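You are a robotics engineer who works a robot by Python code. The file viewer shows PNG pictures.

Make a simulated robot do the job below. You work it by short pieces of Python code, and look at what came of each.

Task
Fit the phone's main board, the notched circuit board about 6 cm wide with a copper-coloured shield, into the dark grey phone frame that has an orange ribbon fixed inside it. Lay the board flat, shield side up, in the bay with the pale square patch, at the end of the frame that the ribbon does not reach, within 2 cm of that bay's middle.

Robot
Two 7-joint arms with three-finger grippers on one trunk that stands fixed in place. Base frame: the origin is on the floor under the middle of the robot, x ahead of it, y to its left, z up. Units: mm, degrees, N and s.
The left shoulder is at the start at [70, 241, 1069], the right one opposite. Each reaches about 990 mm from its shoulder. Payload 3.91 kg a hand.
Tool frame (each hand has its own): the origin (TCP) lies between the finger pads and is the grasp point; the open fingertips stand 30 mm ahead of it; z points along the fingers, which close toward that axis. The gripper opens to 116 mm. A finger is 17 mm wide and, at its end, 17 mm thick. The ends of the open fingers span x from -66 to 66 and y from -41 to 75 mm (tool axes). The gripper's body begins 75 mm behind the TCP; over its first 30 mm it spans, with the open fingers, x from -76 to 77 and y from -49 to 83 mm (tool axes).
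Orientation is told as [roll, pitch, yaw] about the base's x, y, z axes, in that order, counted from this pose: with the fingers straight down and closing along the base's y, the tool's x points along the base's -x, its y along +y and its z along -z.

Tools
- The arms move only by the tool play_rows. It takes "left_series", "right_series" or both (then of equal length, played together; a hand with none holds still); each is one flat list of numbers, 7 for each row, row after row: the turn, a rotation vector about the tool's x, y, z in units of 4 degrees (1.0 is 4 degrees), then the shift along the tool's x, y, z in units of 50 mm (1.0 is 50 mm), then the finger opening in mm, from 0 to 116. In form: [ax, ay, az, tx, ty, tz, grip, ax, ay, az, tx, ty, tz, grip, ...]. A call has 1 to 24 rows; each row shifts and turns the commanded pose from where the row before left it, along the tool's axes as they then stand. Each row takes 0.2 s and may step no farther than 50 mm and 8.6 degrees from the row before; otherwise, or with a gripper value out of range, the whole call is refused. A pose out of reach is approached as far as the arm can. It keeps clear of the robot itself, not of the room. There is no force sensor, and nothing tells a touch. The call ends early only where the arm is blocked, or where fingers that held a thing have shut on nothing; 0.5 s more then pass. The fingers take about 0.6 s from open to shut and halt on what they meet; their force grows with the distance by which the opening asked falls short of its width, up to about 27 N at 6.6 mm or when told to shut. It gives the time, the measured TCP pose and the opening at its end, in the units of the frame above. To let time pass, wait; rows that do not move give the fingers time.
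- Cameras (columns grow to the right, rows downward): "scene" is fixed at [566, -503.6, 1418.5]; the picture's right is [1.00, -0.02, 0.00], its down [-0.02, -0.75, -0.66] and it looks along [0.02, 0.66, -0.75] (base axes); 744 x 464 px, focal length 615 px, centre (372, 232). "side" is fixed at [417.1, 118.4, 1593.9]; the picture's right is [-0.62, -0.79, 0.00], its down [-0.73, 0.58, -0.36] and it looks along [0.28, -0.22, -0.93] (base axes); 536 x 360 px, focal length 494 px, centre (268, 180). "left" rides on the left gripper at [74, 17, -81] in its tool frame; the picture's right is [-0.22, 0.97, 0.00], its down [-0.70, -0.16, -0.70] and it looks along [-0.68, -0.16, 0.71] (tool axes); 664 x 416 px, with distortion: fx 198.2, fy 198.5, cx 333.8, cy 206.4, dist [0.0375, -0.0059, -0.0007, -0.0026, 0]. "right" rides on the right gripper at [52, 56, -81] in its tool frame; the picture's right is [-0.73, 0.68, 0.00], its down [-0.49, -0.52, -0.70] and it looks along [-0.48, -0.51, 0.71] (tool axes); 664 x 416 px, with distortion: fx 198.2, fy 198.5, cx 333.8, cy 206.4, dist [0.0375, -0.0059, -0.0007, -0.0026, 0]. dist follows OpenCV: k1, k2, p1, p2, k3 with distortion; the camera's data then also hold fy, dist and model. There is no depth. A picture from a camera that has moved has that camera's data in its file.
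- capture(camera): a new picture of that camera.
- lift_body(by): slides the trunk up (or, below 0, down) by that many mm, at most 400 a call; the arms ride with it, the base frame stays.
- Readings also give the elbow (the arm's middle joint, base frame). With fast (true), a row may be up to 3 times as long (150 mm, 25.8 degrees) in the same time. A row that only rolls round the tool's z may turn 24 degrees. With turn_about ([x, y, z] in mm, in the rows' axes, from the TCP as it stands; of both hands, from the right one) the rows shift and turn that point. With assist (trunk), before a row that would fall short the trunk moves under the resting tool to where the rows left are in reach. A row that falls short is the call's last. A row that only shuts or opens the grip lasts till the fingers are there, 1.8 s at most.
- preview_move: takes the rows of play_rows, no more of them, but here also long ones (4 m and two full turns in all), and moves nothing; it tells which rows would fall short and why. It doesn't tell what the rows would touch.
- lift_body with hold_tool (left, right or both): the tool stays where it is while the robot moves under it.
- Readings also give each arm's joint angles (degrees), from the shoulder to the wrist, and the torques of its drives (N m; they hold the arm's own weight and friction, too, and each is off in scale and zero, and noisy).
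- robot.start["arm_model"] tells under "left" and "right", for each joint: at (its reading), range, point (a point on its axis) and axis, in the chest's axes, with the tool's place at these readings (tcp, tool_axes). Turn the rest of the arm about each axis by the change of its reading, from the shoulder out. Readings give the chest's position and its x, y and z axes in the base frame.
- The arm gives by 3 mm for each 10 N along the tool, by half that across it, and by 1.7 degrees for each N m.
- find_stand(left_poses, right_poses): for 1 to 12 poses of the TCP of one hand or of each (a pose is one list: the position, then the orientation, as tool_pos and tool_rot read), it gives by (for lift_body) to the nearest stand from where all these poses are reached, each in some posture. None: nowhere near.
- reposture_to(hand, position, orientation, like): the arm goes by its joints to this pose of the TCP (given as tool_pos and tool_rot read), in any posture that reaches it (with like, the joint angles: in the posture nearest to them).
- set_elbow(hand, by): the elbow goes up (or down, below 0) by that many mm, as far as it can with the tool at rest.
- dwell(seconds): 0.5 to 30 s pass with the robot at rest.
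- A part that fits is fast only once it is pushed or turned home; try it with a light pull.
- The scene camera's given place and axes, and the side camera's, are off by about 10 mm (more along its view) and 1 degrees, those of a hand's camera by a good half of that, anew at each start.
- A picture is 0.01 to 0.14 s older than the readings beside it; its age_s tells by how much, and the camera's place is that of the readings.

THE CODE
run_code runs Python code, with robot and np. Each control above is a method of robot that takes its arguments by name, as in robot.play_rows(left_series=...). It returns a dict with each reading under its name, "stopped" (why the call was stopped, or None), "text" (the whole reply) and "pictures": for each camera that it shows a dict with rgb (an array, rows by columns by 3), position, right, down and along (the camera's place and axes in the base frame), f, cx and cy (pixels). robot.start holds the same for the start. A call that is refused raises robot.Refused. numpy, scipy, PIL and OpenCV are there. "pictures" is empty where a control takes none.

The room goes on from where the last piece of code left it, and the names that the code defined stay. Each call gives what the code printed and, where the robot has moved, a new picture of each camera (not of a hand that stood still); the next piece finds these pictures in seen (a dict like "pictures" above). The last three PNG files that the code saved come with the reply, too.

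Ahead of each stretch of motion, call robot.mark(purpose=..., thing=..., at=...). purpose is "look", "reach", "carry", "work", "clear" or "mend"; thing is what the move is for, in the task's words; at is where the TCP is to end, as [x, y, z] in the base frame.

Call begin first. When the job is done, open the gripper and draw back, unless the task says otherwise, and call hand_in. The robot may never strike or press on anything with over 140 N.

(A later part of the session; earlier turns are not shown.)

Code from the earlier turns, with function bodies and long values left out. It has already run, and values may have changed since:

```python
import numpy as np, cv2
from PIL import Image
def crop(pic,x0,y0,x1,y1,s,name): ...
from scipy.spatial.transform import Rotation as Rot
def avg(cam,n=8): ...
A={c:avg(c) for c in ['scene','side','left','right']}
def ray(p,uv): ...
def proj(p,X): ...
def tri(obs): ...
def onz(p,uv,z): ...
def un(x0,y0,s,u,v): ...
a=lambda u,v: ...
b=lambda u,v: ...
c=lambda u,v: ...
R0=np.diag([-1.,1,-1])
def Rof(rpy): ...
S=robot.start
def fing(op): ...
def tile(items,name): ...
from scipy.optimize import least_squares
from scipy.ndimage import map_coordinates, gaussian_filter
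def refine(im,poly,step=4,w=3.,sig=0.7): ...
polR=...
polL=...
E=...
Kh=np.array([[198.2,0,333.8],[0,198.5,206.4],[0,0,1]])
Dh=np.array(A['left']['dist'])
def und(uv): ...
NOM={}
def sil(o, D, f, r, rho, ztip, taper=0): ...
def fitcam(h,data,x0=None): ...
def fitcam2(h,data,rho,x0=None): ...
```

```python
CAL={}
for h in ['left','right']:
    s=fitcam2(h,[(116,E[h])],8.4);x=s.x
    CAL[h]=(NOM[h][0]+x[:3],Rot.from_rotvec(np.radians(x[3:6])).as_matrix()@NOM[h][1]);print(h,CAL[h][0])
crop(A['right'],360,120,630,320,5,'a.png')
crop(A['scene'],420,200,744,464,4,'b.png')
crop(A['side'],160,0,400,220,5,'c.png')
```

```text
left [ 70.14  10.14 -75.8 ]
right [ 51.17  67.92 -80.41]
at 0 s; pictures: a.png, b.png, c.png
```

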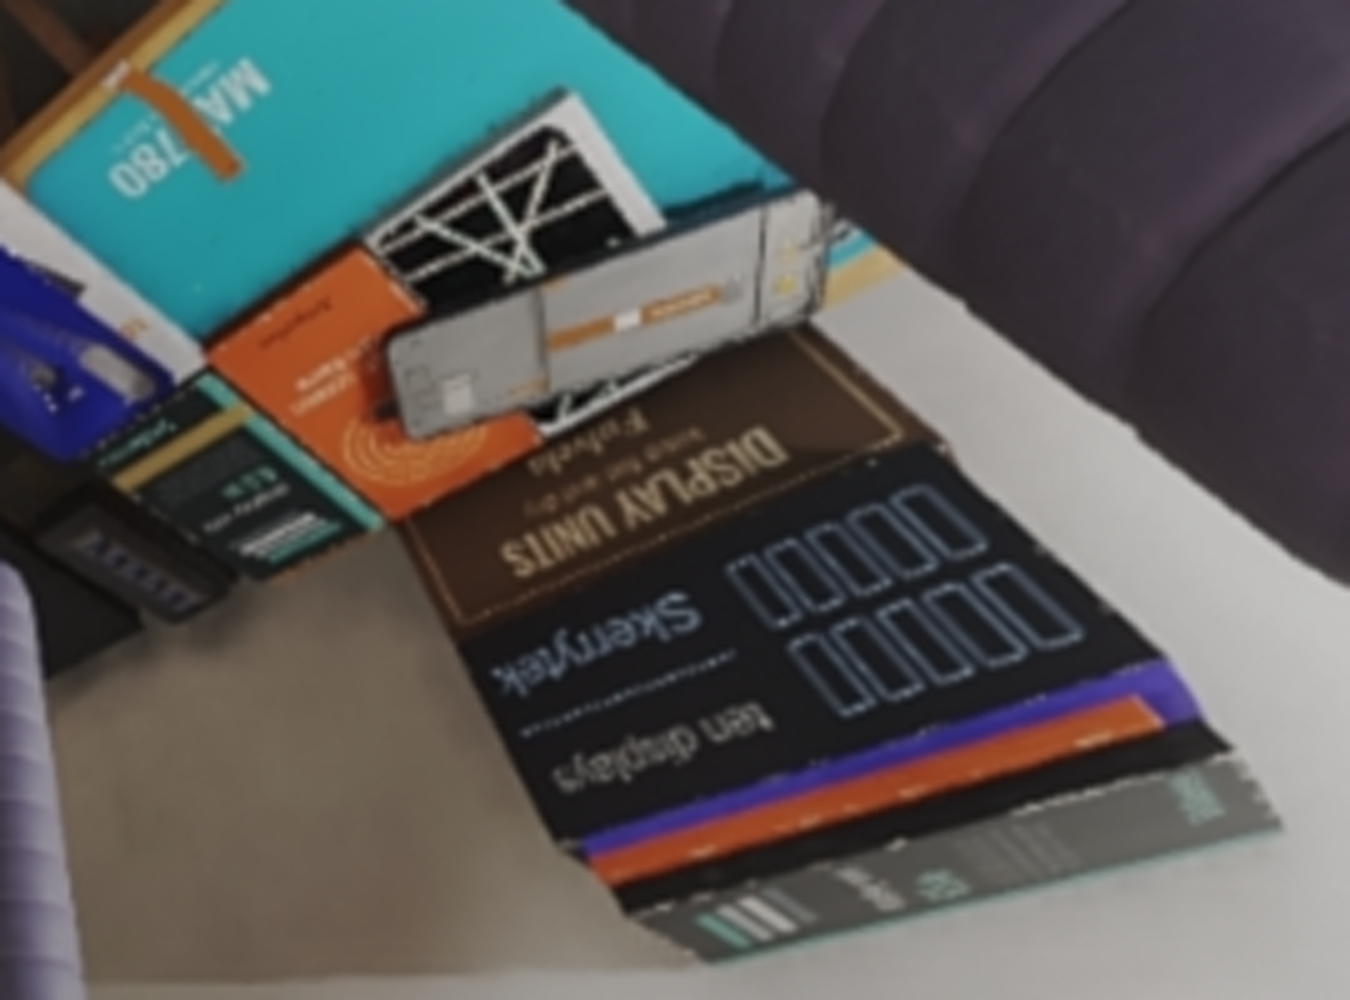

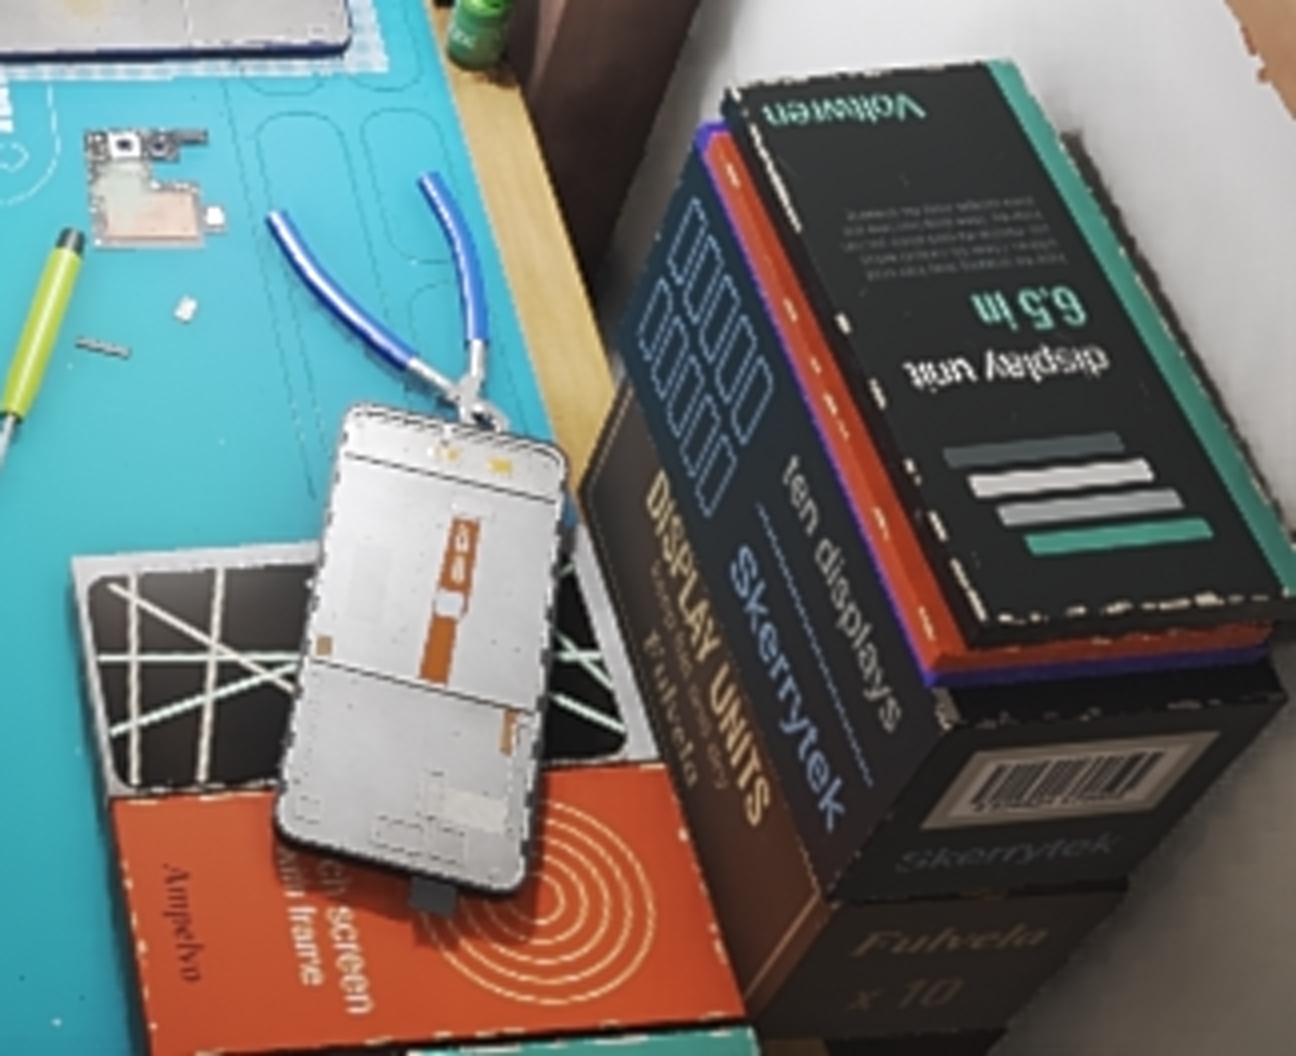

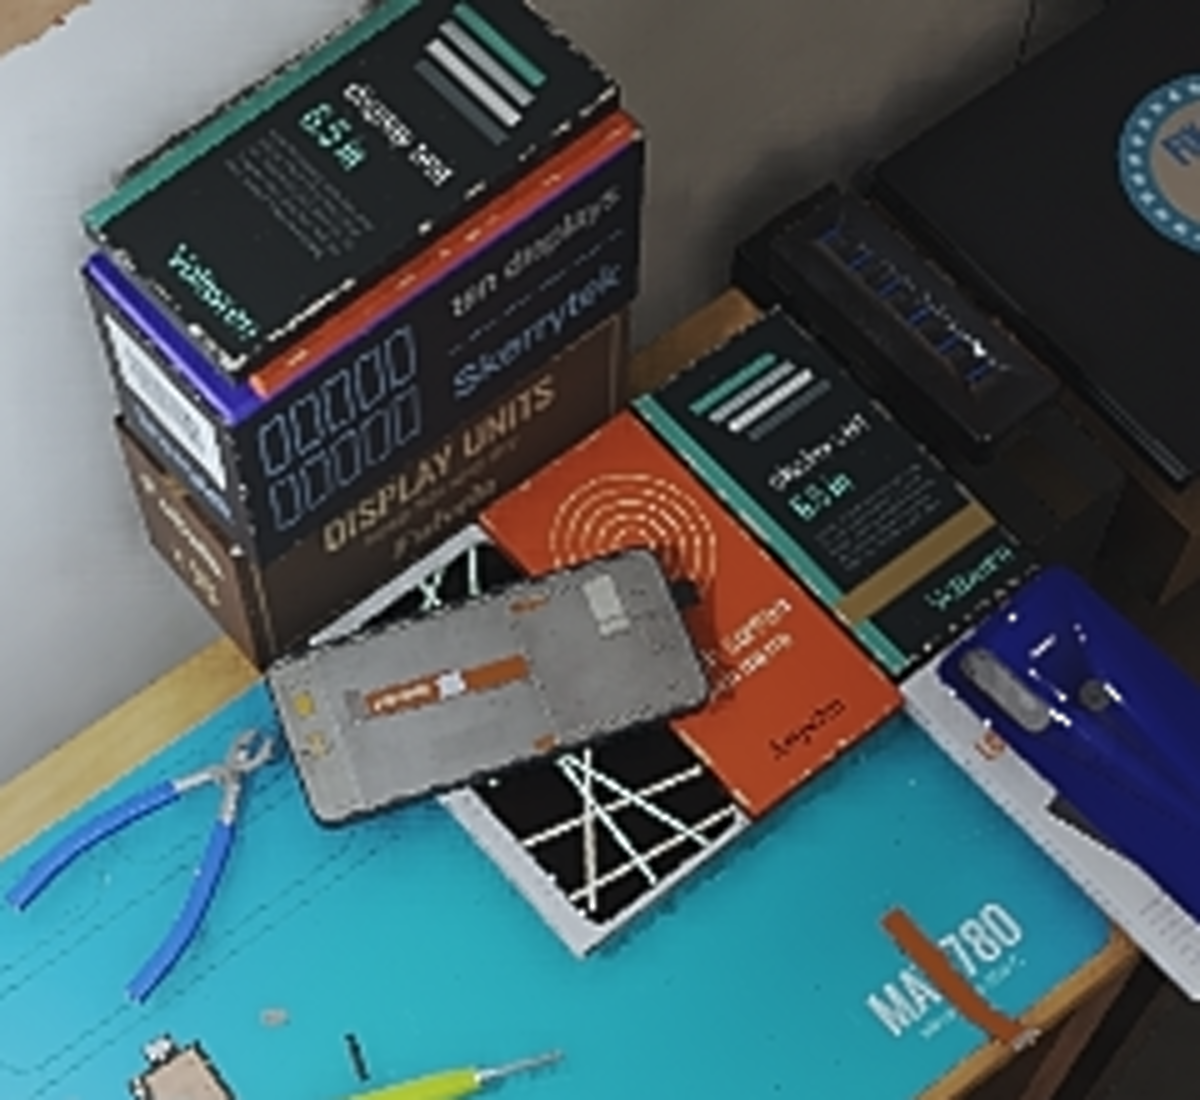

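```python
X0={'left':[-2.97,-7.89,4.65,.08,-.3,.08,8.44],'right':[-13.82,-6.5,10.13,-.2,.65,.4,8.41]}
for h in ['left','right']:
    s=fitcam2(h,[(116,E[h])],8.4,X0[h]);x=s.x;X0[h]=x
    CAL[h]=(NOM[h][0]+x[:3],Rot.from_rotvec(np.radians(x[3:6])).as_matrix()@NOM[h][1]);print(h,CAL[h][0],s.cost)
def handcam(h,pic,pos,rot,cal=None):
    o,Rc=cal or CAL[h];R=Rof(rot);p=dict(pic);M=R@Rc
    p.update(position=np.array(pos)+R@o,right=M[:,0],down=M[:,1],along=M[:,2]);return p
def adj(p,x):
    q=dict(p);M=Rot.from_rotvec(np.radians(x[3:6])).as_matrix()@Rot.from_matrix(np.c_[p['right'],p['down'],p['along']]).as_matrix()
    q.update(position=p['position']+x[:3],right=M[:,0],down=M[:,1],along=M[:,2]);return q
C0={'scene':A['scene'],'side':A['side']}
for h in ['left','right']: C0[h]=handcam(h,A[h],S[h+'_tool_pos'],S[h+'_tool_rot'])
r_=lambda u,v:un(360,120,5,u,v);s_=lambda u,v:un(420,200,4,u,v);d_=lambda u,v:un(160,0,5,u,v);l_=lambda u,v:un(200,90,6,u,v)
b14=lambda u,v:un(425,220,14,u,v);c14=lambda u,v:un(160,195,14,u,v)
OB={
'cam':dict(scene=b14(364,226),side=c14(349,523),left=l_(516,417)),
'cam2':dict(scene=b14(486,231),side=c14(306,442)),
'small':dict(scene=b14(582,803),side=c14(768,116),left=l_(314,489)),
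'tab':dict(scene=b14(681,476),side=c14(443,210),left=l_(452,508)),
'bar':dict(scene=b14(288,936),side=c(500,815),left=l_(218,416)),
'ring':dict(scene=b(227,518),side=c14(540,790),left=l_(461,284)),
'yel':dict(scene=a(525,218),side=c(425,322),right=r_(785,286),left=l_(227,746)),
'white':dict(scene=a(437,462),side=c(630,293),right=r_(627,320),left=l_(60,716)),
'sq':dict(scene=a(217,535),side=c(763,376),right=r_(553,286)),
'patch':dict(scene=a(482,827),side=c(840,168),right=r_(459,400)),
'boxc':dict(scene=s_(72,558),side=d_(583,957),right=r_(570,93)),
'boxo':dict(scene=s_(110,799),side=d_(752,817),right=r_(360,246)),
'boxo2':dict(scene=s_(667,765),side=d_(480,515),right=r_(541,437)),
'boxo3':dict(scene=s_(746,1017),side=d_(628,408),right=r_(393,520)),
'stripe':dict(scene=s_(1030,545),side=d_(541,81),right=r_(706,917)),
'topg':dict(scene=s_(1014,60),side=d_(83,219),right=r_(1282,826)),
'org':dict(scene=s_(712,138),side=d_(252,381),right=r_(1160,722)),
'rib':dict(scene=(399.5,421.3),side=d_(890,913),right=r_(232,175)),
}
def tip(h,k): return np.array(S[h+'_tool_pos'])+Rof(S[h+'_tool_rot'])@np.r_[fing(116)[k],21.6]
KN=[('scene',tip('left',2),un(318,58,18,262,292)),('scene',tip('left',1),un(404,54,18,808-540,295)),('scene',tip('left',0),un(357,16,18,272,288)),
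('scene',tip('right',1),un(30,240,5,983,408)),('scene',tip('right',2),un(30,240,5,290,440)),
('side',tip('left',2),un(140,300,11,318,297)),('side',tip('right',0),un(415,230,11,765-550,325))]
names=list(OB);cams=list(C0)
sig={'scene':[10]*3+[1]*3,'side':[10]*3+[1]*3,'left':[.7]*3+[.2]*3,'right':[.7]*3+[.2]*3}
def res(x):
    C={c:adj(C0[c],x[6*i:6*i+6]) for i,c in enumerate(cams)};r=[]
    for j,n in enumerate(names):
        for cn,uv in OB[n].items(): r+=list((proj(C[cn],x[24+3*j:27+3*j])[0]-uv)/.35)
    for cn,X,uv in KN: r+=list((proj(C[cn],X)[0]-uv)/.7)
    for i,cn in enumerate(cams): r+=list(x[6*i:6*i+6]/sig[cn])
    return np.array(r)
x=np.r_[np.zeros(24),np.concatenate([tri([(C0[cn],uv) for cn,uv in OB[n].items()])[0] for n in names])]
s=least_squares(res,x,loss='soft_l1');print(s.x[:24].reshape(4,6),np.std(s.fun),abs(s.fun).max())
C={c_:adj(C0[c_],s.x[6*i:6*i+6]) for i,c_ in enumerate(cams)}
for j,n in enumerate(names): print(n,s.x[24+3*j:27+3*j])
print(s.fun[-38:-24])
for n,o in {'stack top near':dict(scene=s_(984,620),side=d_(617,85)),'stack top far':dict(scene=s_(730,90),side=d_(237,366)),'navy near':dict(scene=s_(945,725),side=d_(643,135)),'brown near':dict(scene=s_(830,903),side=d_(632,305),right=r_(462,640)),'bulb':dict(scene=(507,28),side=(66,180)),'fan':dict(scene=(363,100),left=(447,42))}.items():
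    print(n,*tri([(C[cn],uv) for cn,uv in o.items()]))
```

```text
left [ 70.14  10.14 -75.8 ] 9.815843797350102
right [ 38.82  48.94 -70.35] 9.411650603729335
[[ 1.67 -3.72  3.73  0.05  0.88 -1.29]
 [ 0.93  1.52  5.21  0.44 -0.17  0.05]
 [-0.    0.06  0.1  -0.01 -0.05  0.06]
 [-0.11 -0.01  0.03  0.24 -0.06 -0.1 ]] 0.8068120185554611 5.924765406133881
cam [705.6  100.94 706.51]
cam2 [718.55  98.97 707.1 ]
small [718.22  23.31 703.96]
tab [734.84  65.56 704.57]
bar [685.82   8.17 704.09]
ring [662.06 101.37 702.44]
yel [810.38 -59.68 720.4 ]
white [ 782.19 -110.82  719.61]
sq [ 738.75 -124.25  720.6 ]
patch [ 775.23 -181.84  718.67]
boxc [663.29 -83.05 712.07]
boxo [ 665.4  -169.6   714.24]
boxo2 [ 838.58 -167.53  713.26]
boxo3 [ 839.47 -246.76  714.52]
stripe [ 857.92 -217.42  922.6 ]
topg [910.78 -66.05 920.48]
org [827.09 -78.5  911.06]
rib [ 605.16 -189.19  701.91]
[ 0.11 -0.61 -0.18 -0.04  0.09 -0.24 -0.45 -0.    0.19  0.4  -0.11 -0.28
 -0.06  0.27]
stack top near [ 840.23 -236.44  922.91] [0.1, 0.1]
stack top far [830.52 -72.53 921.84] [0.1, 0.1]
navy near [ 837.71 -246.55  891.98] [0.2, 0.2]
brown near [ 839.88 -245.16  791.71] [1.5, 2.1, 1.8]
bulb [ 763.84  188.73 1002.45] [0.7, 0.7]
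fan [579.98 339.12 787.43] [2.5, 2.5]
at 0 s; pictures: none, as the robot has not moved
```

```python
def ortho(p,x0,x1,y0,y1,z,s=8,grid=10):
    xs=x0+np.arange(int((x1-x0)*s))/s;ys=y1-np.arange(int((y1-y0)*s))/s
    X,Y=np.meshgrid(xs,ys);Q=np.c_[X.ravel(),Y.ravel(),np.full(X.size,z)]-p['position']
    c=np.stack([Q@p['right'],Q@p['down'],Q@p['along']],1);u=c[:,0]/c[:,2];v=c[:,1]/c[:,2]
    if 'dist' in p:
        k1,k2,p1,p2,k3=p['dist'];r2=u*u+v*v;k=1+k1*r2+k2*r2*r2
        u,v=u*k+2*p1*u*v+p2*(r2+2*u*u),v*k+p1*(r2+2*v*v)+2*p2*u*v
    U=(u*p['f']+p['cx']).reshape(X.shape).astype(np.float32);V=(v*p.get('fy',p['f'])+p['cy']).reshape(X.shape).astype(np.float32)
    im=cv2.remap(p['rgb'],U,V,cv2.INTER_CUBIC)
    if grid:
        for gx in range(int(np.ceil(x0/grid))*grid,int(x1),grid):
            cv2.putText(im,str(gx),(int((gx-x0)*s)-12,12),0,.4,(255,0,0),1)
            for gy in range(int(np.ceil(y0/grid))*grid,int(y1),grid):
                cv2.drawMarker(im,(int((gx-x0)*s),int((y1-gy)*s)),(255,0,0),0,5)
        for gy in range(int(np.ceil(y0/grid))*grid,int(y1),grid): cv2.putText(im,str(gy),(2,int((y1-gy)*s)+4),0,.4,(255,0,0),1)
    return im
def sv(ims,n): Image.fromarray(np.hstack(ims)).save(n)
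sv([ortho(C[k],665,775,10,135,704,6) for k in('scene','side')],'a.png')
sv([ortho(C[k],700,820,-225,-100,721,6) for k in('scene','side')],'b.png')
tile([(A['scene'],0,0,260,350,2.5),(A['side'],400,90,536,310,4)],'c.png')
for yaw,pos in [(30,[728,79,733]),(90,[688,79,733]),(-30,[688,79,733]),(98,[766,-150,752]),(-22,[766,-150,752])]:
    print(yaw,robot.find_stand(right_poses=[pos+[0,0,yaw]])['text'])
```

```text
30 by: None
90 by: -100.0
-30 by: -100.0
98 by: 0.0
-22 by: 0.0
at 0 s; pictures: scene, side, a.png, b.png, c.png
```

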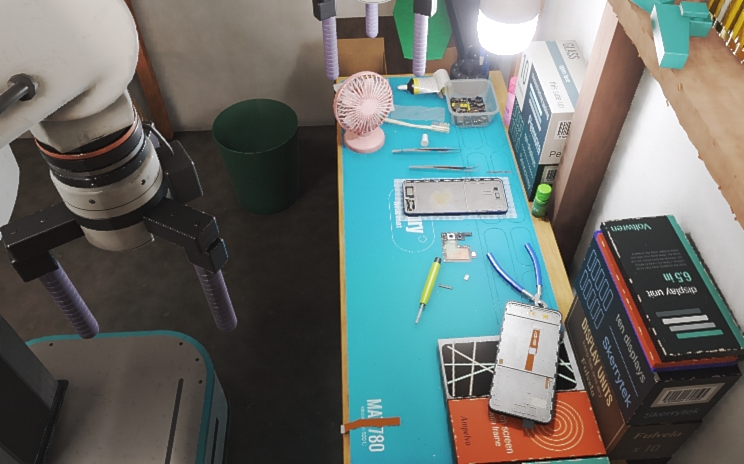

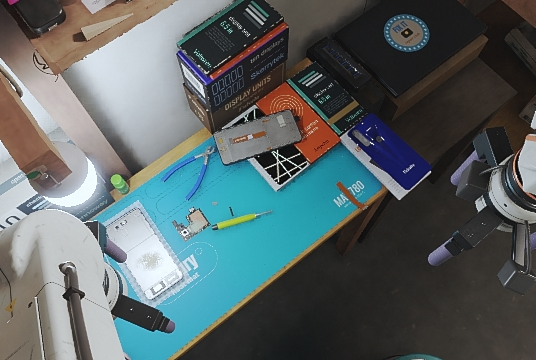

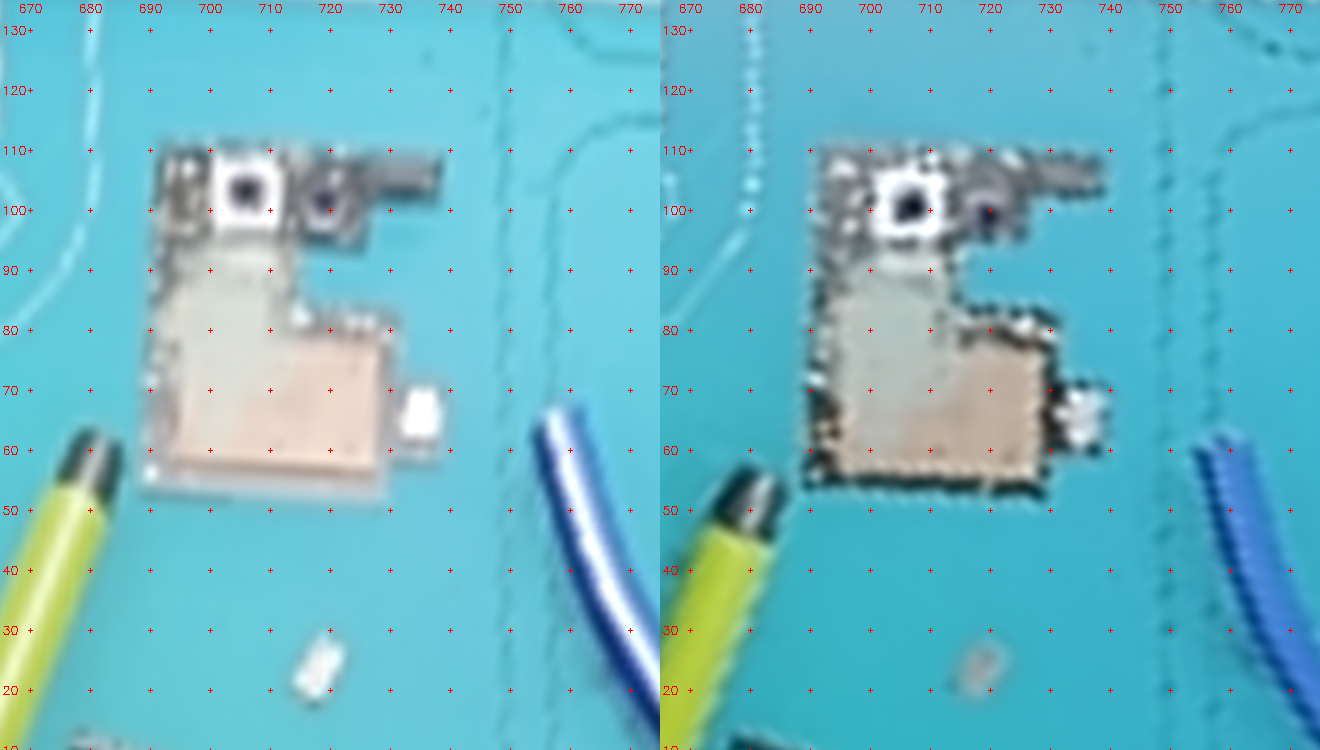

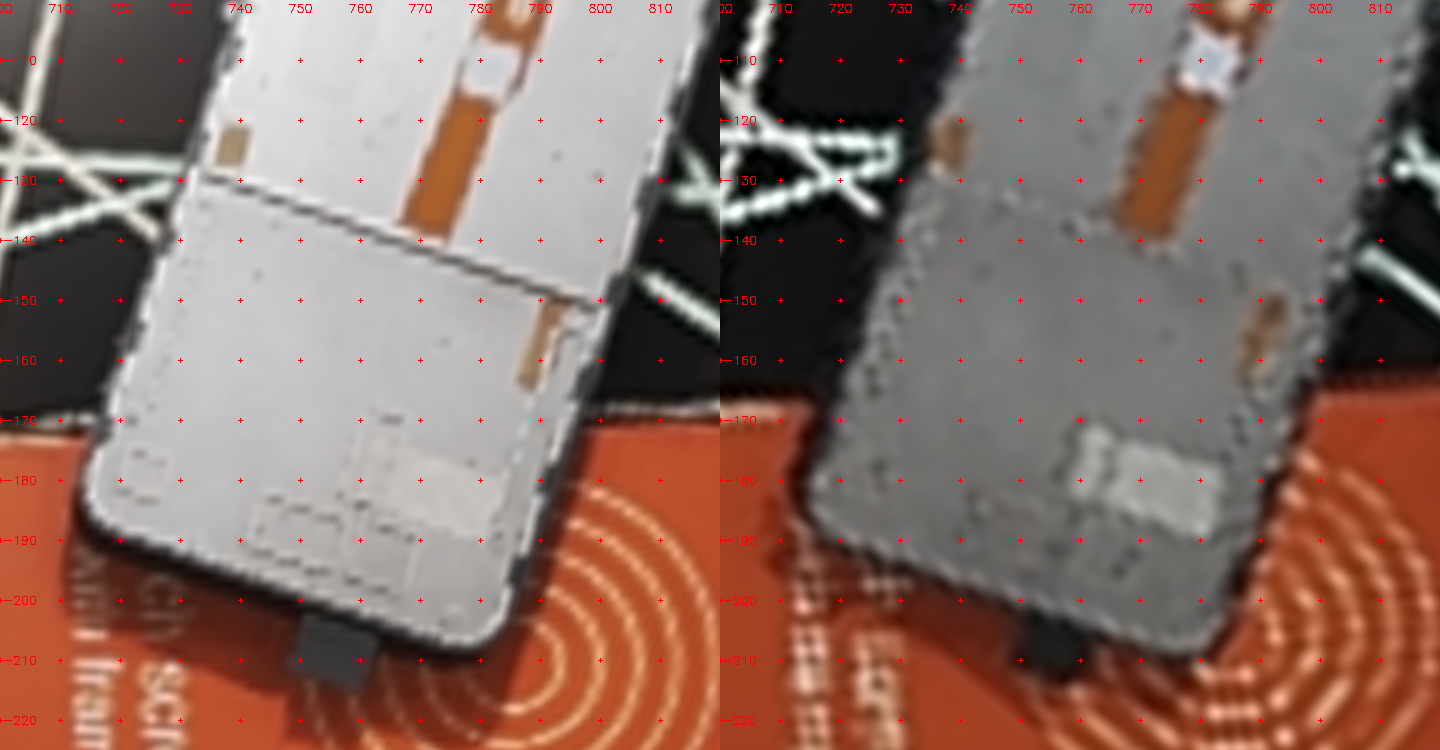

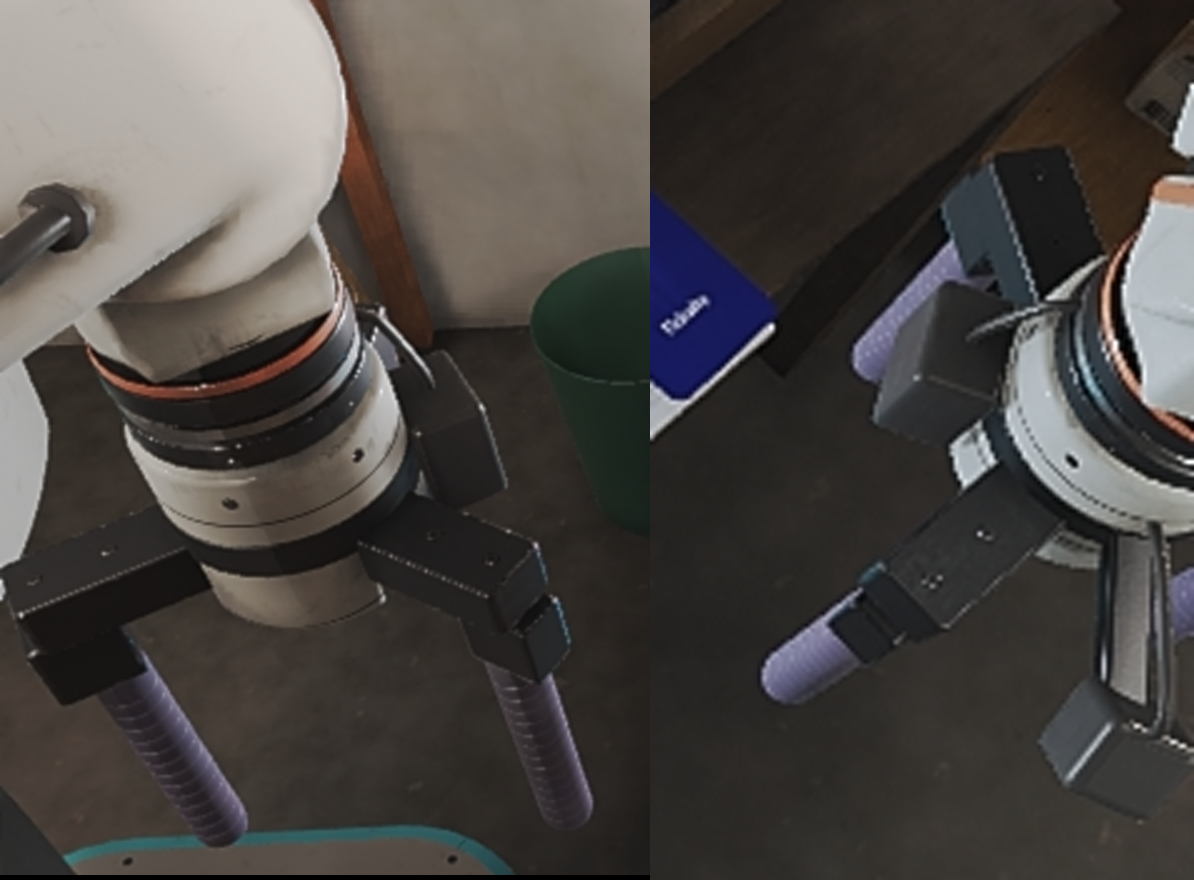

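```python
def rpy(R): return Rot.from_matrix(R@R0).as_euler('xyz',degrees=True)
def Rz(d): return Rot.from_euler('z',d,degrees=True).as_matrix()
def Ry(d): return Rot.from_euler('y',d,degrees=True).as_matrix()
LEAN=15
def Rg(yaw): return Rz(yaw)@Ry(-LEAN)@Rz(30)@R0
ZB=21.6
def mid(op): f=fing(op);return np.r_[(f[0]+f[2])/2,ZB]
def tcp_for(M,R,op): return np.array(M,float)-R@mid(op)
cmdP=np.array(S['right_tool_pos'],float);cmdR=Rof(S['right_tool_rot']);cmdG=116.
def rows_of(poses):
    p,R=cmdP,cmdR;out=[]
    for q,Q,g in poses:
        out+=list(np.degrees(Rot.from_matrix(R.T@Q).as_rotvec())/4)+list(R.T@(q-p)/50)+[float(g)];p,R=q,Q
    return [float(v) for v in out]
def path(ctrl,R1,g1,n):
    from math import comb
    pts=[cmdP]+[np.array(c,float) for c in ctrl];m=len(pts)-1;u=np.linspace(0,1,400)
    B=sum(comb(m,i)*(u**i*(1-u)**(m-i))[:,None]*pts[i] for i in range(m+1))
    L=np.r_[0,np.cumsum(np.linalg.norm(np.diff(B,axis=0),axis=1))]
    v=np.minimum(np.minimum(np.arange(n)+.6,n-np.arange(n)-.4),max(1,n/4));s=np.cumsum(v)/v.sum()
    rv=Rot.from_matrix(R1@cmdR.T).as_rotvec()
    return [(np.array([np.interp(t*L[-1],L,B[:,k]) for k in range(3)]),Rot.from_rotvec(rv*t).as_matrix()@cmdR,cmdG+(g1-cmdG)*t) for t in s]
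def go(poses):
    global cmdP,cmdR,cmdG,last
    last=robot.play_rows(right_series=rows_of(poses));cmdP,cmdR,cmdG=poses[-1]
    print('stopped',last['stopped'],'t',last['t'],'| cmd',cmdP,rpy(cmdR),cmdG,'| is',last['right_tool_pos'],last['right_tool_rot'],last['right_opening']);print(last['right_joint angles'],last['right_joint torques'],last['right_elbow'],last['left_tool_pos'],last['chest position'])
    return last
Rp=Rg(-2);G=tcp_for([709,81.5,710.7],Rp,64);print(G,rpy(Rp),[G+Rp@np.r_[f,ZB] for f in fing(80)],'wrist',G-225*Rp[:,2])
W1=G+[-12,-35,65]
p1=path([[560,-90,930],W1],Rp,80,14)
print(max(np.linalg.norm(a_[0]-b_[0]) for a_,b_ in zip(p1,p1[1:])))
Rq=Rg(72.5);Q=tcp_for([756,-174,729],Rq,64)
print(robot.preview_move(right_series=rows_of(p1+[(G,Rp,80),(G+[0,0,50],Rp,80),(Q+[0,0,40],Rq,80),(Q,Rq,80)]))['text'])
```

```text
[722.96  81.01 736.81] [ -7.63 -12.95  28.87] [array([706.6 , 123.61, 709.66]), array([775.37,  79.18, 728.49]), array([703.67,  39.66, 709.66])] wrist [664.76  83.04 954.14]
41.332962150924665
right hand would fall short: row 17, 18 (row 17: joint 7 at its end (1 is at the shoulder); short by 221.0 mm and 67.0 degrees; another posture of the arm reaches the last pose; with assist the robot looks for a place from which the rows are in reach)
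at 0 s; pictures: scene, side
```

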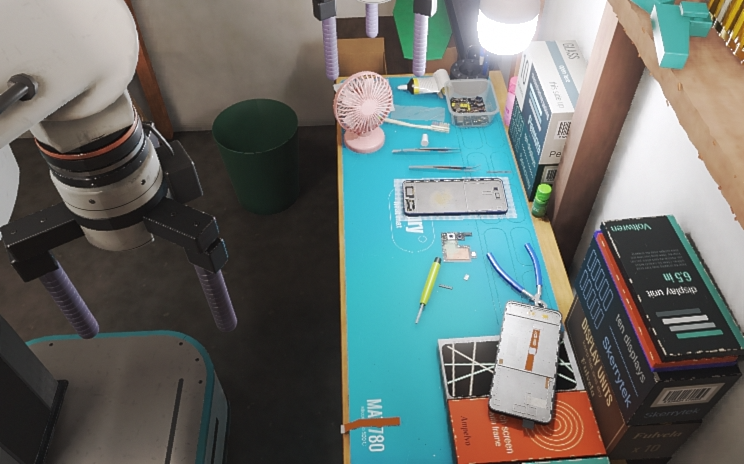

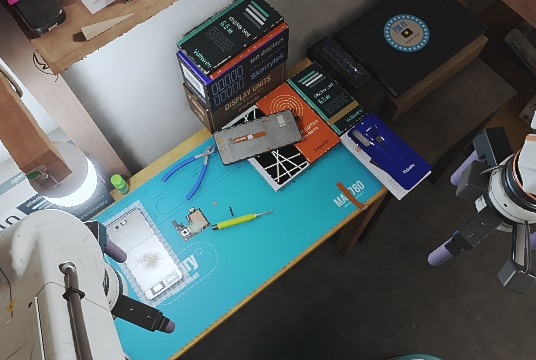

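```python
Rs=Rof(S['right_tool_rot'])
for u,v in [((485,405),(945,282)),((440,352),(895,368))]:
    X,e=tri([(C['scene'],un(0,0,2.5,*u)),(C['side'],un(400,90,4,v[0]-650,v[1]))]);print(Rs.T@(X-S['right_tool_pos']),e)
def Rg(yaw): return Rz(yaw)@Ry(-LEAN)@Rz(-90)@R0
def mid(op): f=fing(op);return np.r_[(f[1]+f[2])/2,ZB]
Rp=Rg(-2);G=tcp_for([709,81.5,710.7],Rp,64);print(G,rpy(Rp),[G+Rp@np.r_[f,ZB] for f in fing(80)],'wrist',G-225*Rp[:,2])
W1=G+[-20,-40,60]
p1=path([[560,-90,930],W1],Rp,80,15)
Rq=Rg(72.5);Q=tcp_for([756,-174,729],Rq,64)
r=np.array(rows_of(p1)).reshape(-1,7);print(np.linalg.norm(r[:,:3],axis=1).max()*4,np.linalg.norm(r[:,3:6],axis=1).max()*50)
print(robot.preview_move(right_series=rows_of(p1+[(G,Rp,80),(G+[0,0,50],Rp,80),(Q+[0,0,40],Rq,80),(Q,Rq,80)]))['text'])
for t in [[-76,-32,-75],[-76,-32,-105],[-66,-49,-75],[-40,20,-170]]: print(Q+Rq@np.array(t))
```

```text
[ -55.09   13.78 -116.19] [0.8, 0.8]
[ -42.27   39.7  -115.43] [3.5, 3.5]
[722.96  81.01 736.81] [ 15.   0. -92.] [array([775.37,  79.18, 728.49]), array([703.67,  39.66, 709.66]), array([706.6 , 123.61, 709.66])] wrist [664.76  83.04 954.14]
8.104686782590141 38.18846824686026
every row is in reach
[ 817.55 -231.52  819.27]
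[ 815.22 -238.93  848.25]
[ 803.08 -244.18  814.87]
[ 790.93 -196.24  924.49]
at 0 s; pictures: scene, side
```

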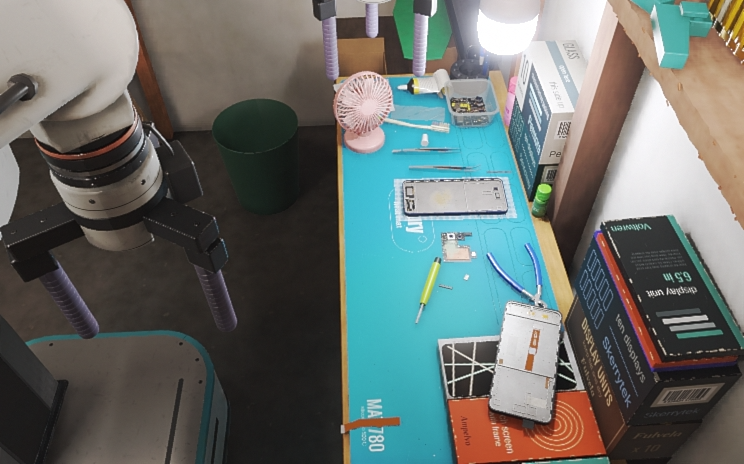

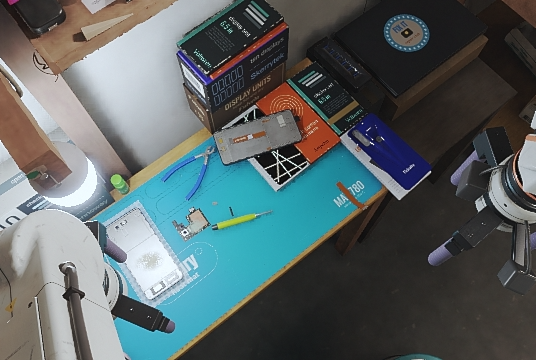

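```python
robot.mark(purpose='reach',thing="the phone's main board",at=G.tolist())
go(p1)
V=[]
def snap():
    v=dict(pos=np.array(last['right_tool_pos']),rot=np.array(last['right_tool_rot']),op=last['right_opening'],right=avg('right'),scene=avg('scene',4),side=avg('side',4));V.append(v)
    v['cam']=handcam('right',v['right'],v['pos'],v['rot']);return v
v=snap()
crop(v['right'],0,0,664,416,2,'a.png')
sv([ortho(v['cam'],665,775,10,135,704,8)],'b.png')
```

```text
stopped None t 4.1 | cmd [702.96  41.01 796.81] [ 15.  -0. -92.] 80.0 | is [702.4, 40.8, 797.4] [15.0, -0.3, -92.0] 81.0
[106.4, 6.6, 58.6, 75.9, 79.5, 71.6, -41.4] [20.56, 2.0, 8.58, -4.01, -0.23, -0.19, 0.12] [431.2, -255.2, 1154.4] [598.3, 227.2, 962.9] [4.5, 0.3, 1068.9]
at 4 s; pictures: scene, right, side, a.png, b.png
```

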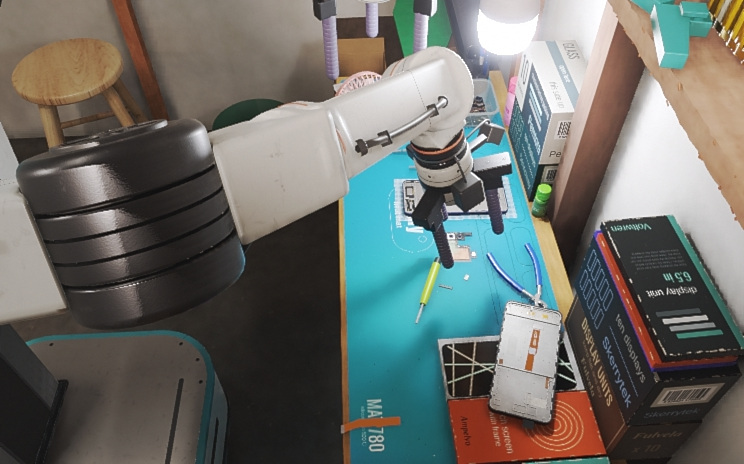

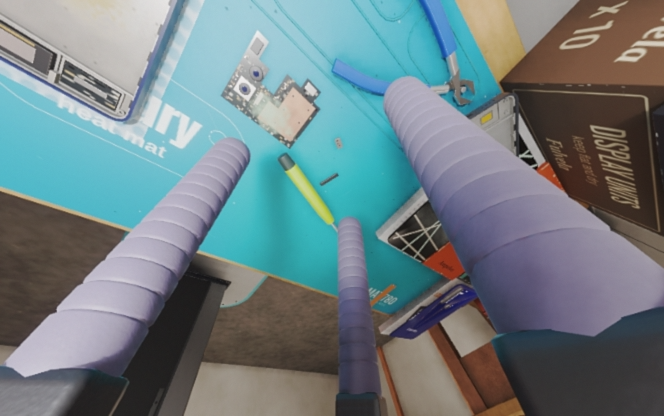

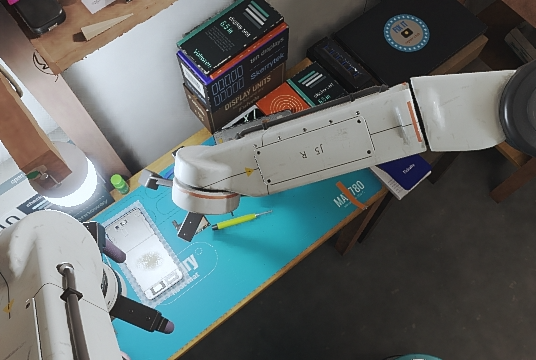

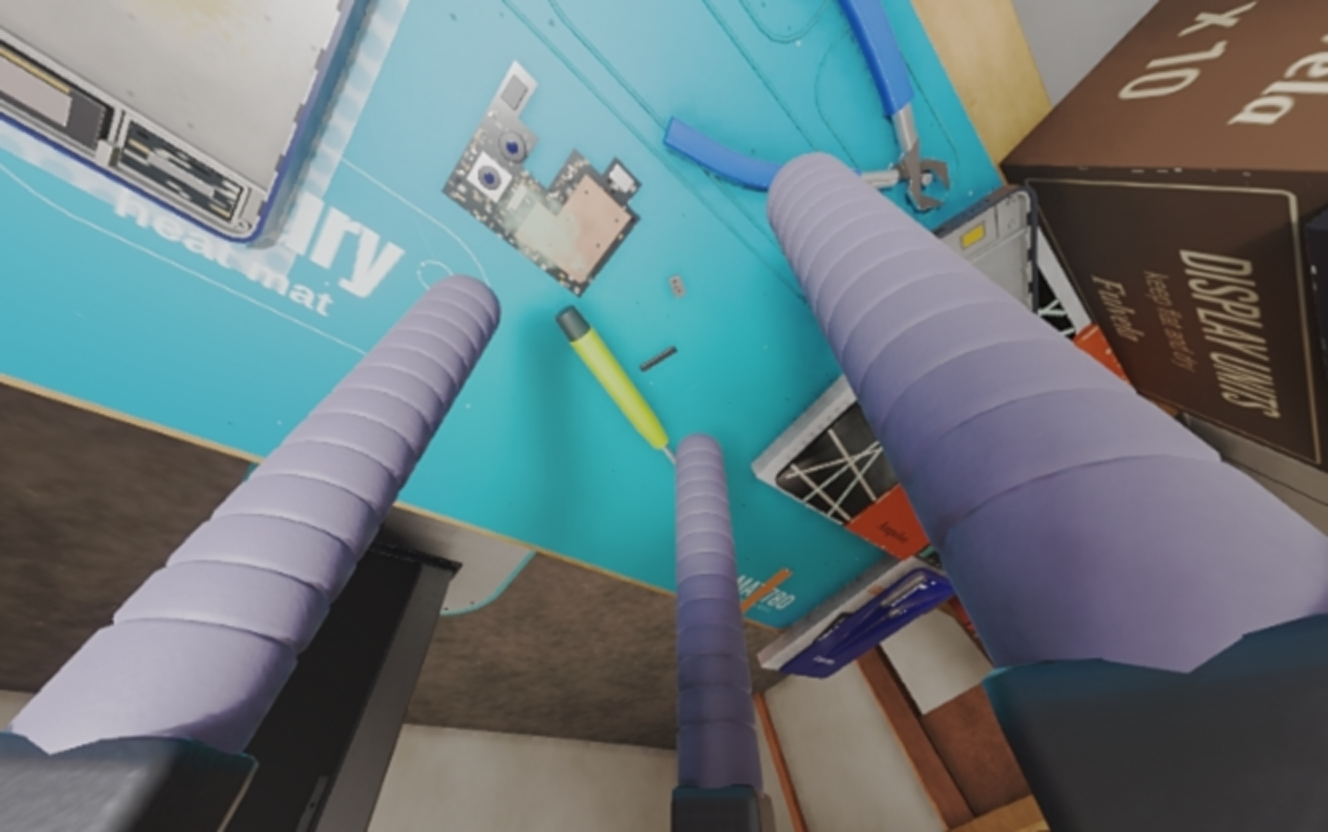

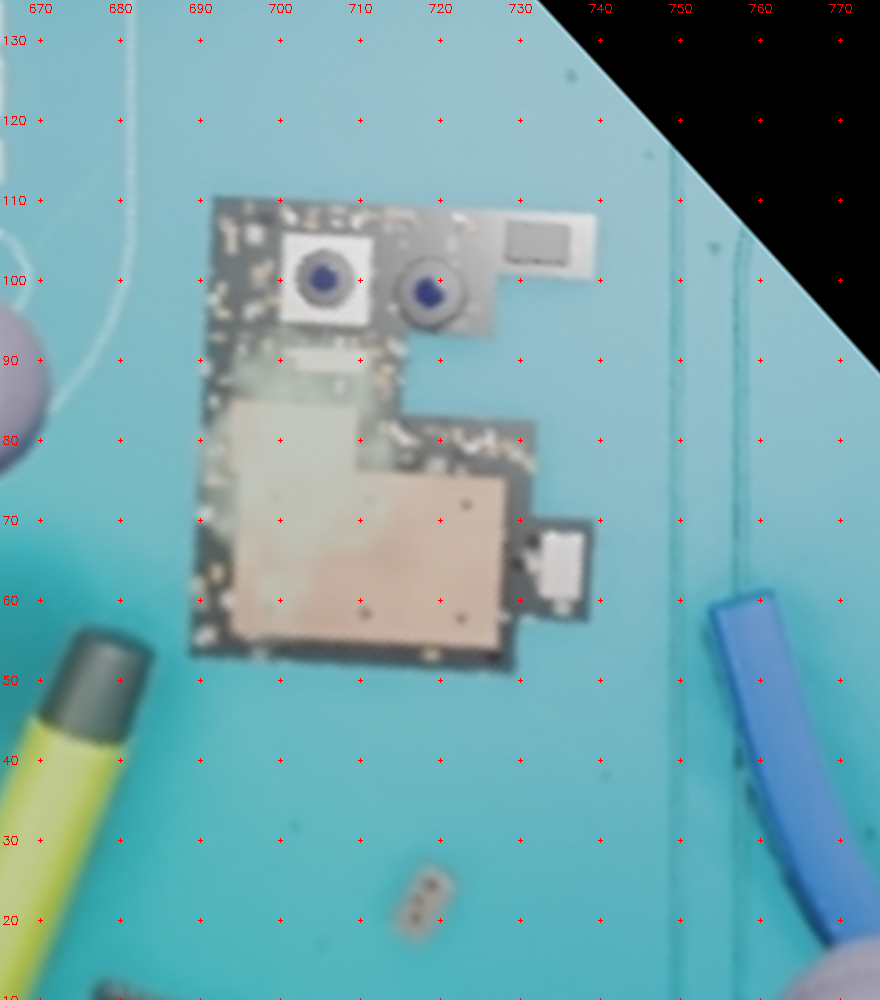

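```python
A['scene']=dict(A['scene'])
sv([ortho(C['scene'],680,765,25,130,702.3,8),ortho(v['cam'],680,765,25,130,702.3,8)],'a.png')
crop(v['right'],210,20,350,160,7,'b.png')
polR2={2:np.array([(115,618),(170,552),(240,480),(310,410),(380,342),(432,289),(448,278),(468,276),(488,285),(499,303),(497,326),(450,402),(400,478),(355,570),(300,650)])/2,
1:np.array([(679,770),(678,650),(677,540),(677,452),(683,440),(697,433),(713,437),(722,452),(733,540),(746,650),(760,770)])/2,
0:np.array([(1215,455),(1100,367),(980,272),(900,210),(845,165),(825,154),(802,155),(780,170),(768,195),(768,222),(800,288),(850,383),(900,472),(935,535)])/2}
E2={k:refine(v['right']['rgb'],q) for k,q in polR2.items()}
for op in (80,80.5,81,81.5):
    s=fitcam2('right',[(116,E['right']),(op,E2)],8.4,X0['right']);print(op,s.x,s.cost)
```

```text
80 [-13.33  -7.24  10.47  -0.39   0.51   0.03   8.55] 69.10166341089734
80.5 [-13.56  -6.9   10.35  -0.3    0.54   0.19   8.49] 37.99518041854502
81 [-13.74  -6.58  10.2   -0.23   0.57   0.35   8.43] 22.577959190383428
81.5 [-13.98  -6.26   9.95  -0.15   0.65   0.5    8.38] 31.65940486822459
at 4 s; pictures: a.png, b.png
```

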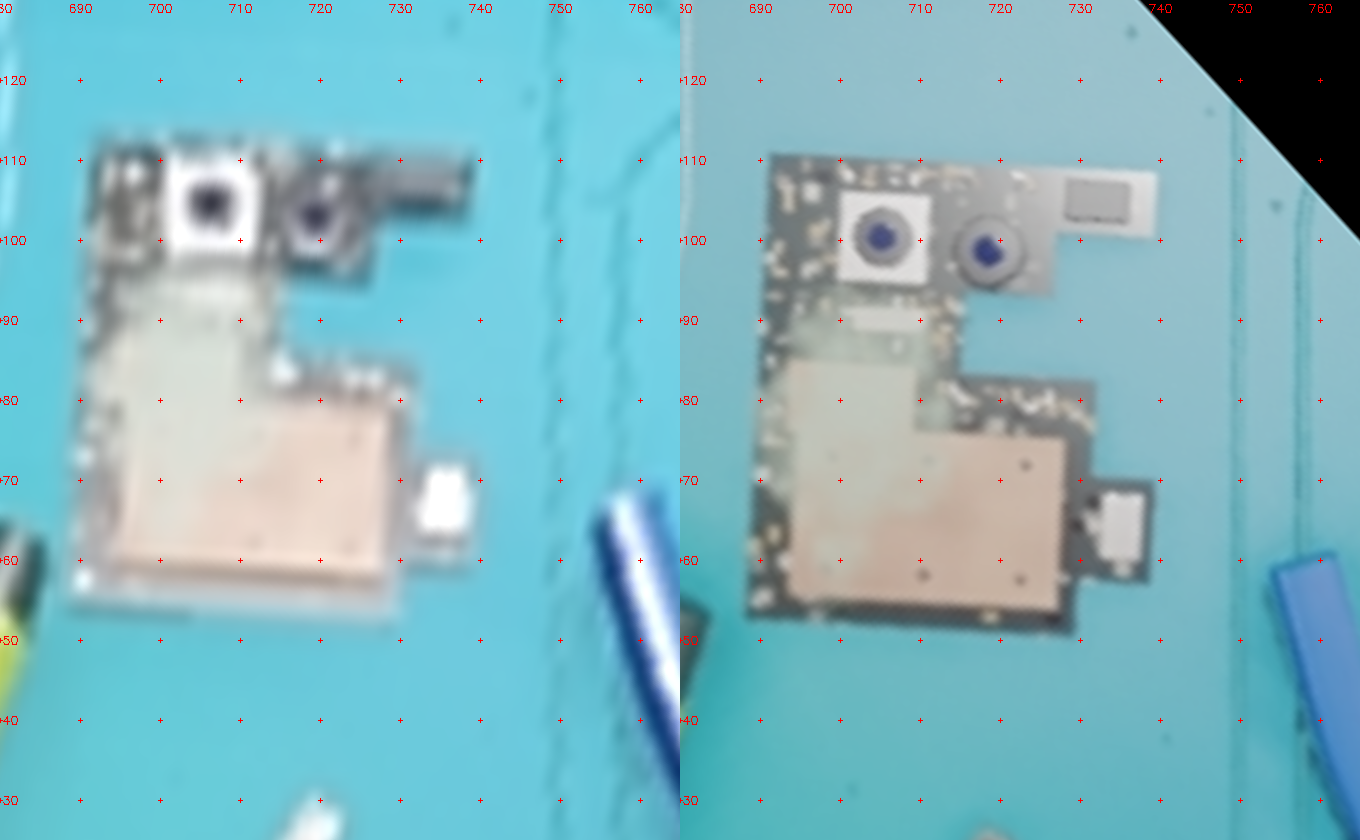

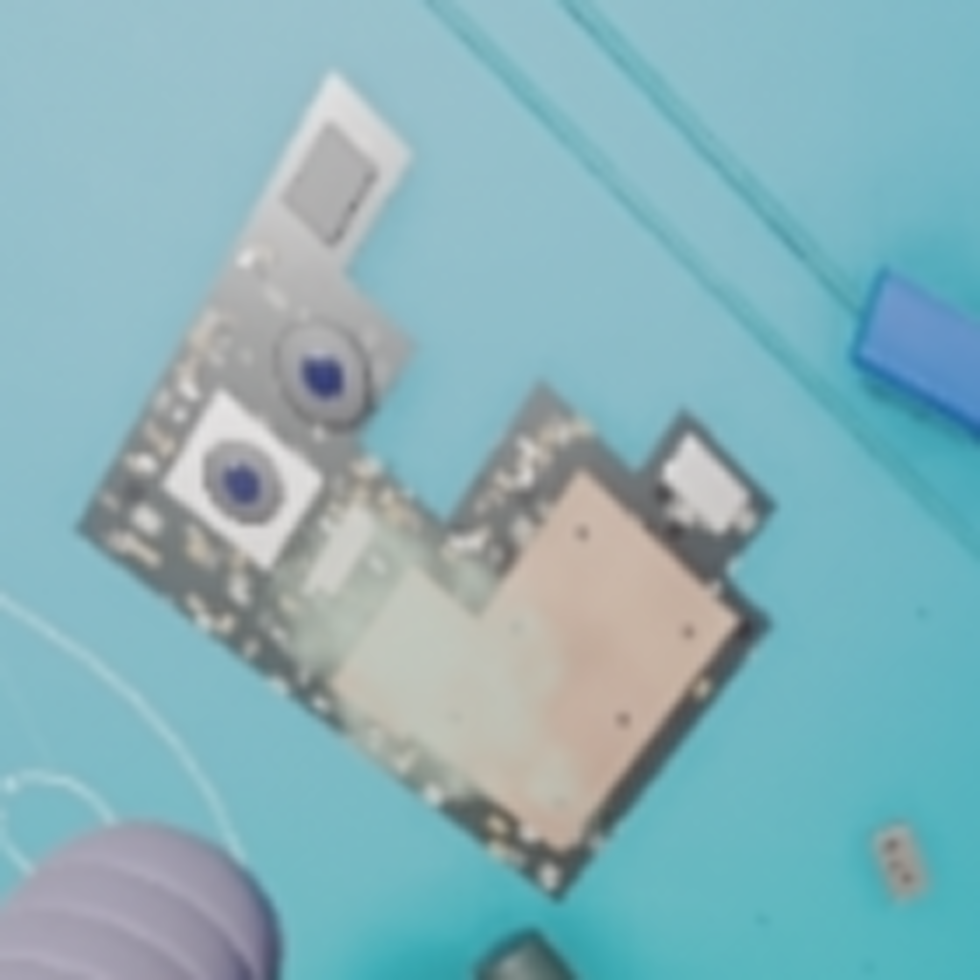

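```python
s=fitcam2('right',[(115.9,E['right']),(81,E2)],8.4,X0['right']);x=s.x;X0['right']=x
CAL['right']=(NOM['right'][0]+x[:3],Rot.from_rotvec(np.radians(x[3:6])).as_matrix()@NOM['right'][1])
V[0]['cam']=handcam('right',V[0]['right'],V[0]['pos'],V[0]['rot'])
Rp=Rg(-2.8);Mp=np.array([709.5,80.8,703+8.4])
W2=tcp_for(Mp+[0,0,12],Rp,74)
go(path([W2+[0,0,22],W2],Rp,73,6))
v=snap()
crop(v['right'],0,0,664,416,2,'a.png')
sv([ortho(q['cam'],650,765,5,135,703,6) for q in V[:2]],'b.png')
```

```text
stopped None t 5.6 | cmd [725.86  80.   750.15] [ 15.    0.  -92.8] 73.0 | is [726.4, 81.4, 750.9] [14.9, -0.3, -92.9] 74.2
[99.2, -1.5, 58.3, 62.5, 79.8, 70.8, -43.6] [21.69, 1.86, 7.62, -4.02, -0.29, -0.31, 0.16] [435.7, -206.1, 1112.4] [598.2, 227.4, 962.8] [4.6, 0.6, 1068.8]
at 6 s; pictures: scene, right, side, a.png, b.png
```

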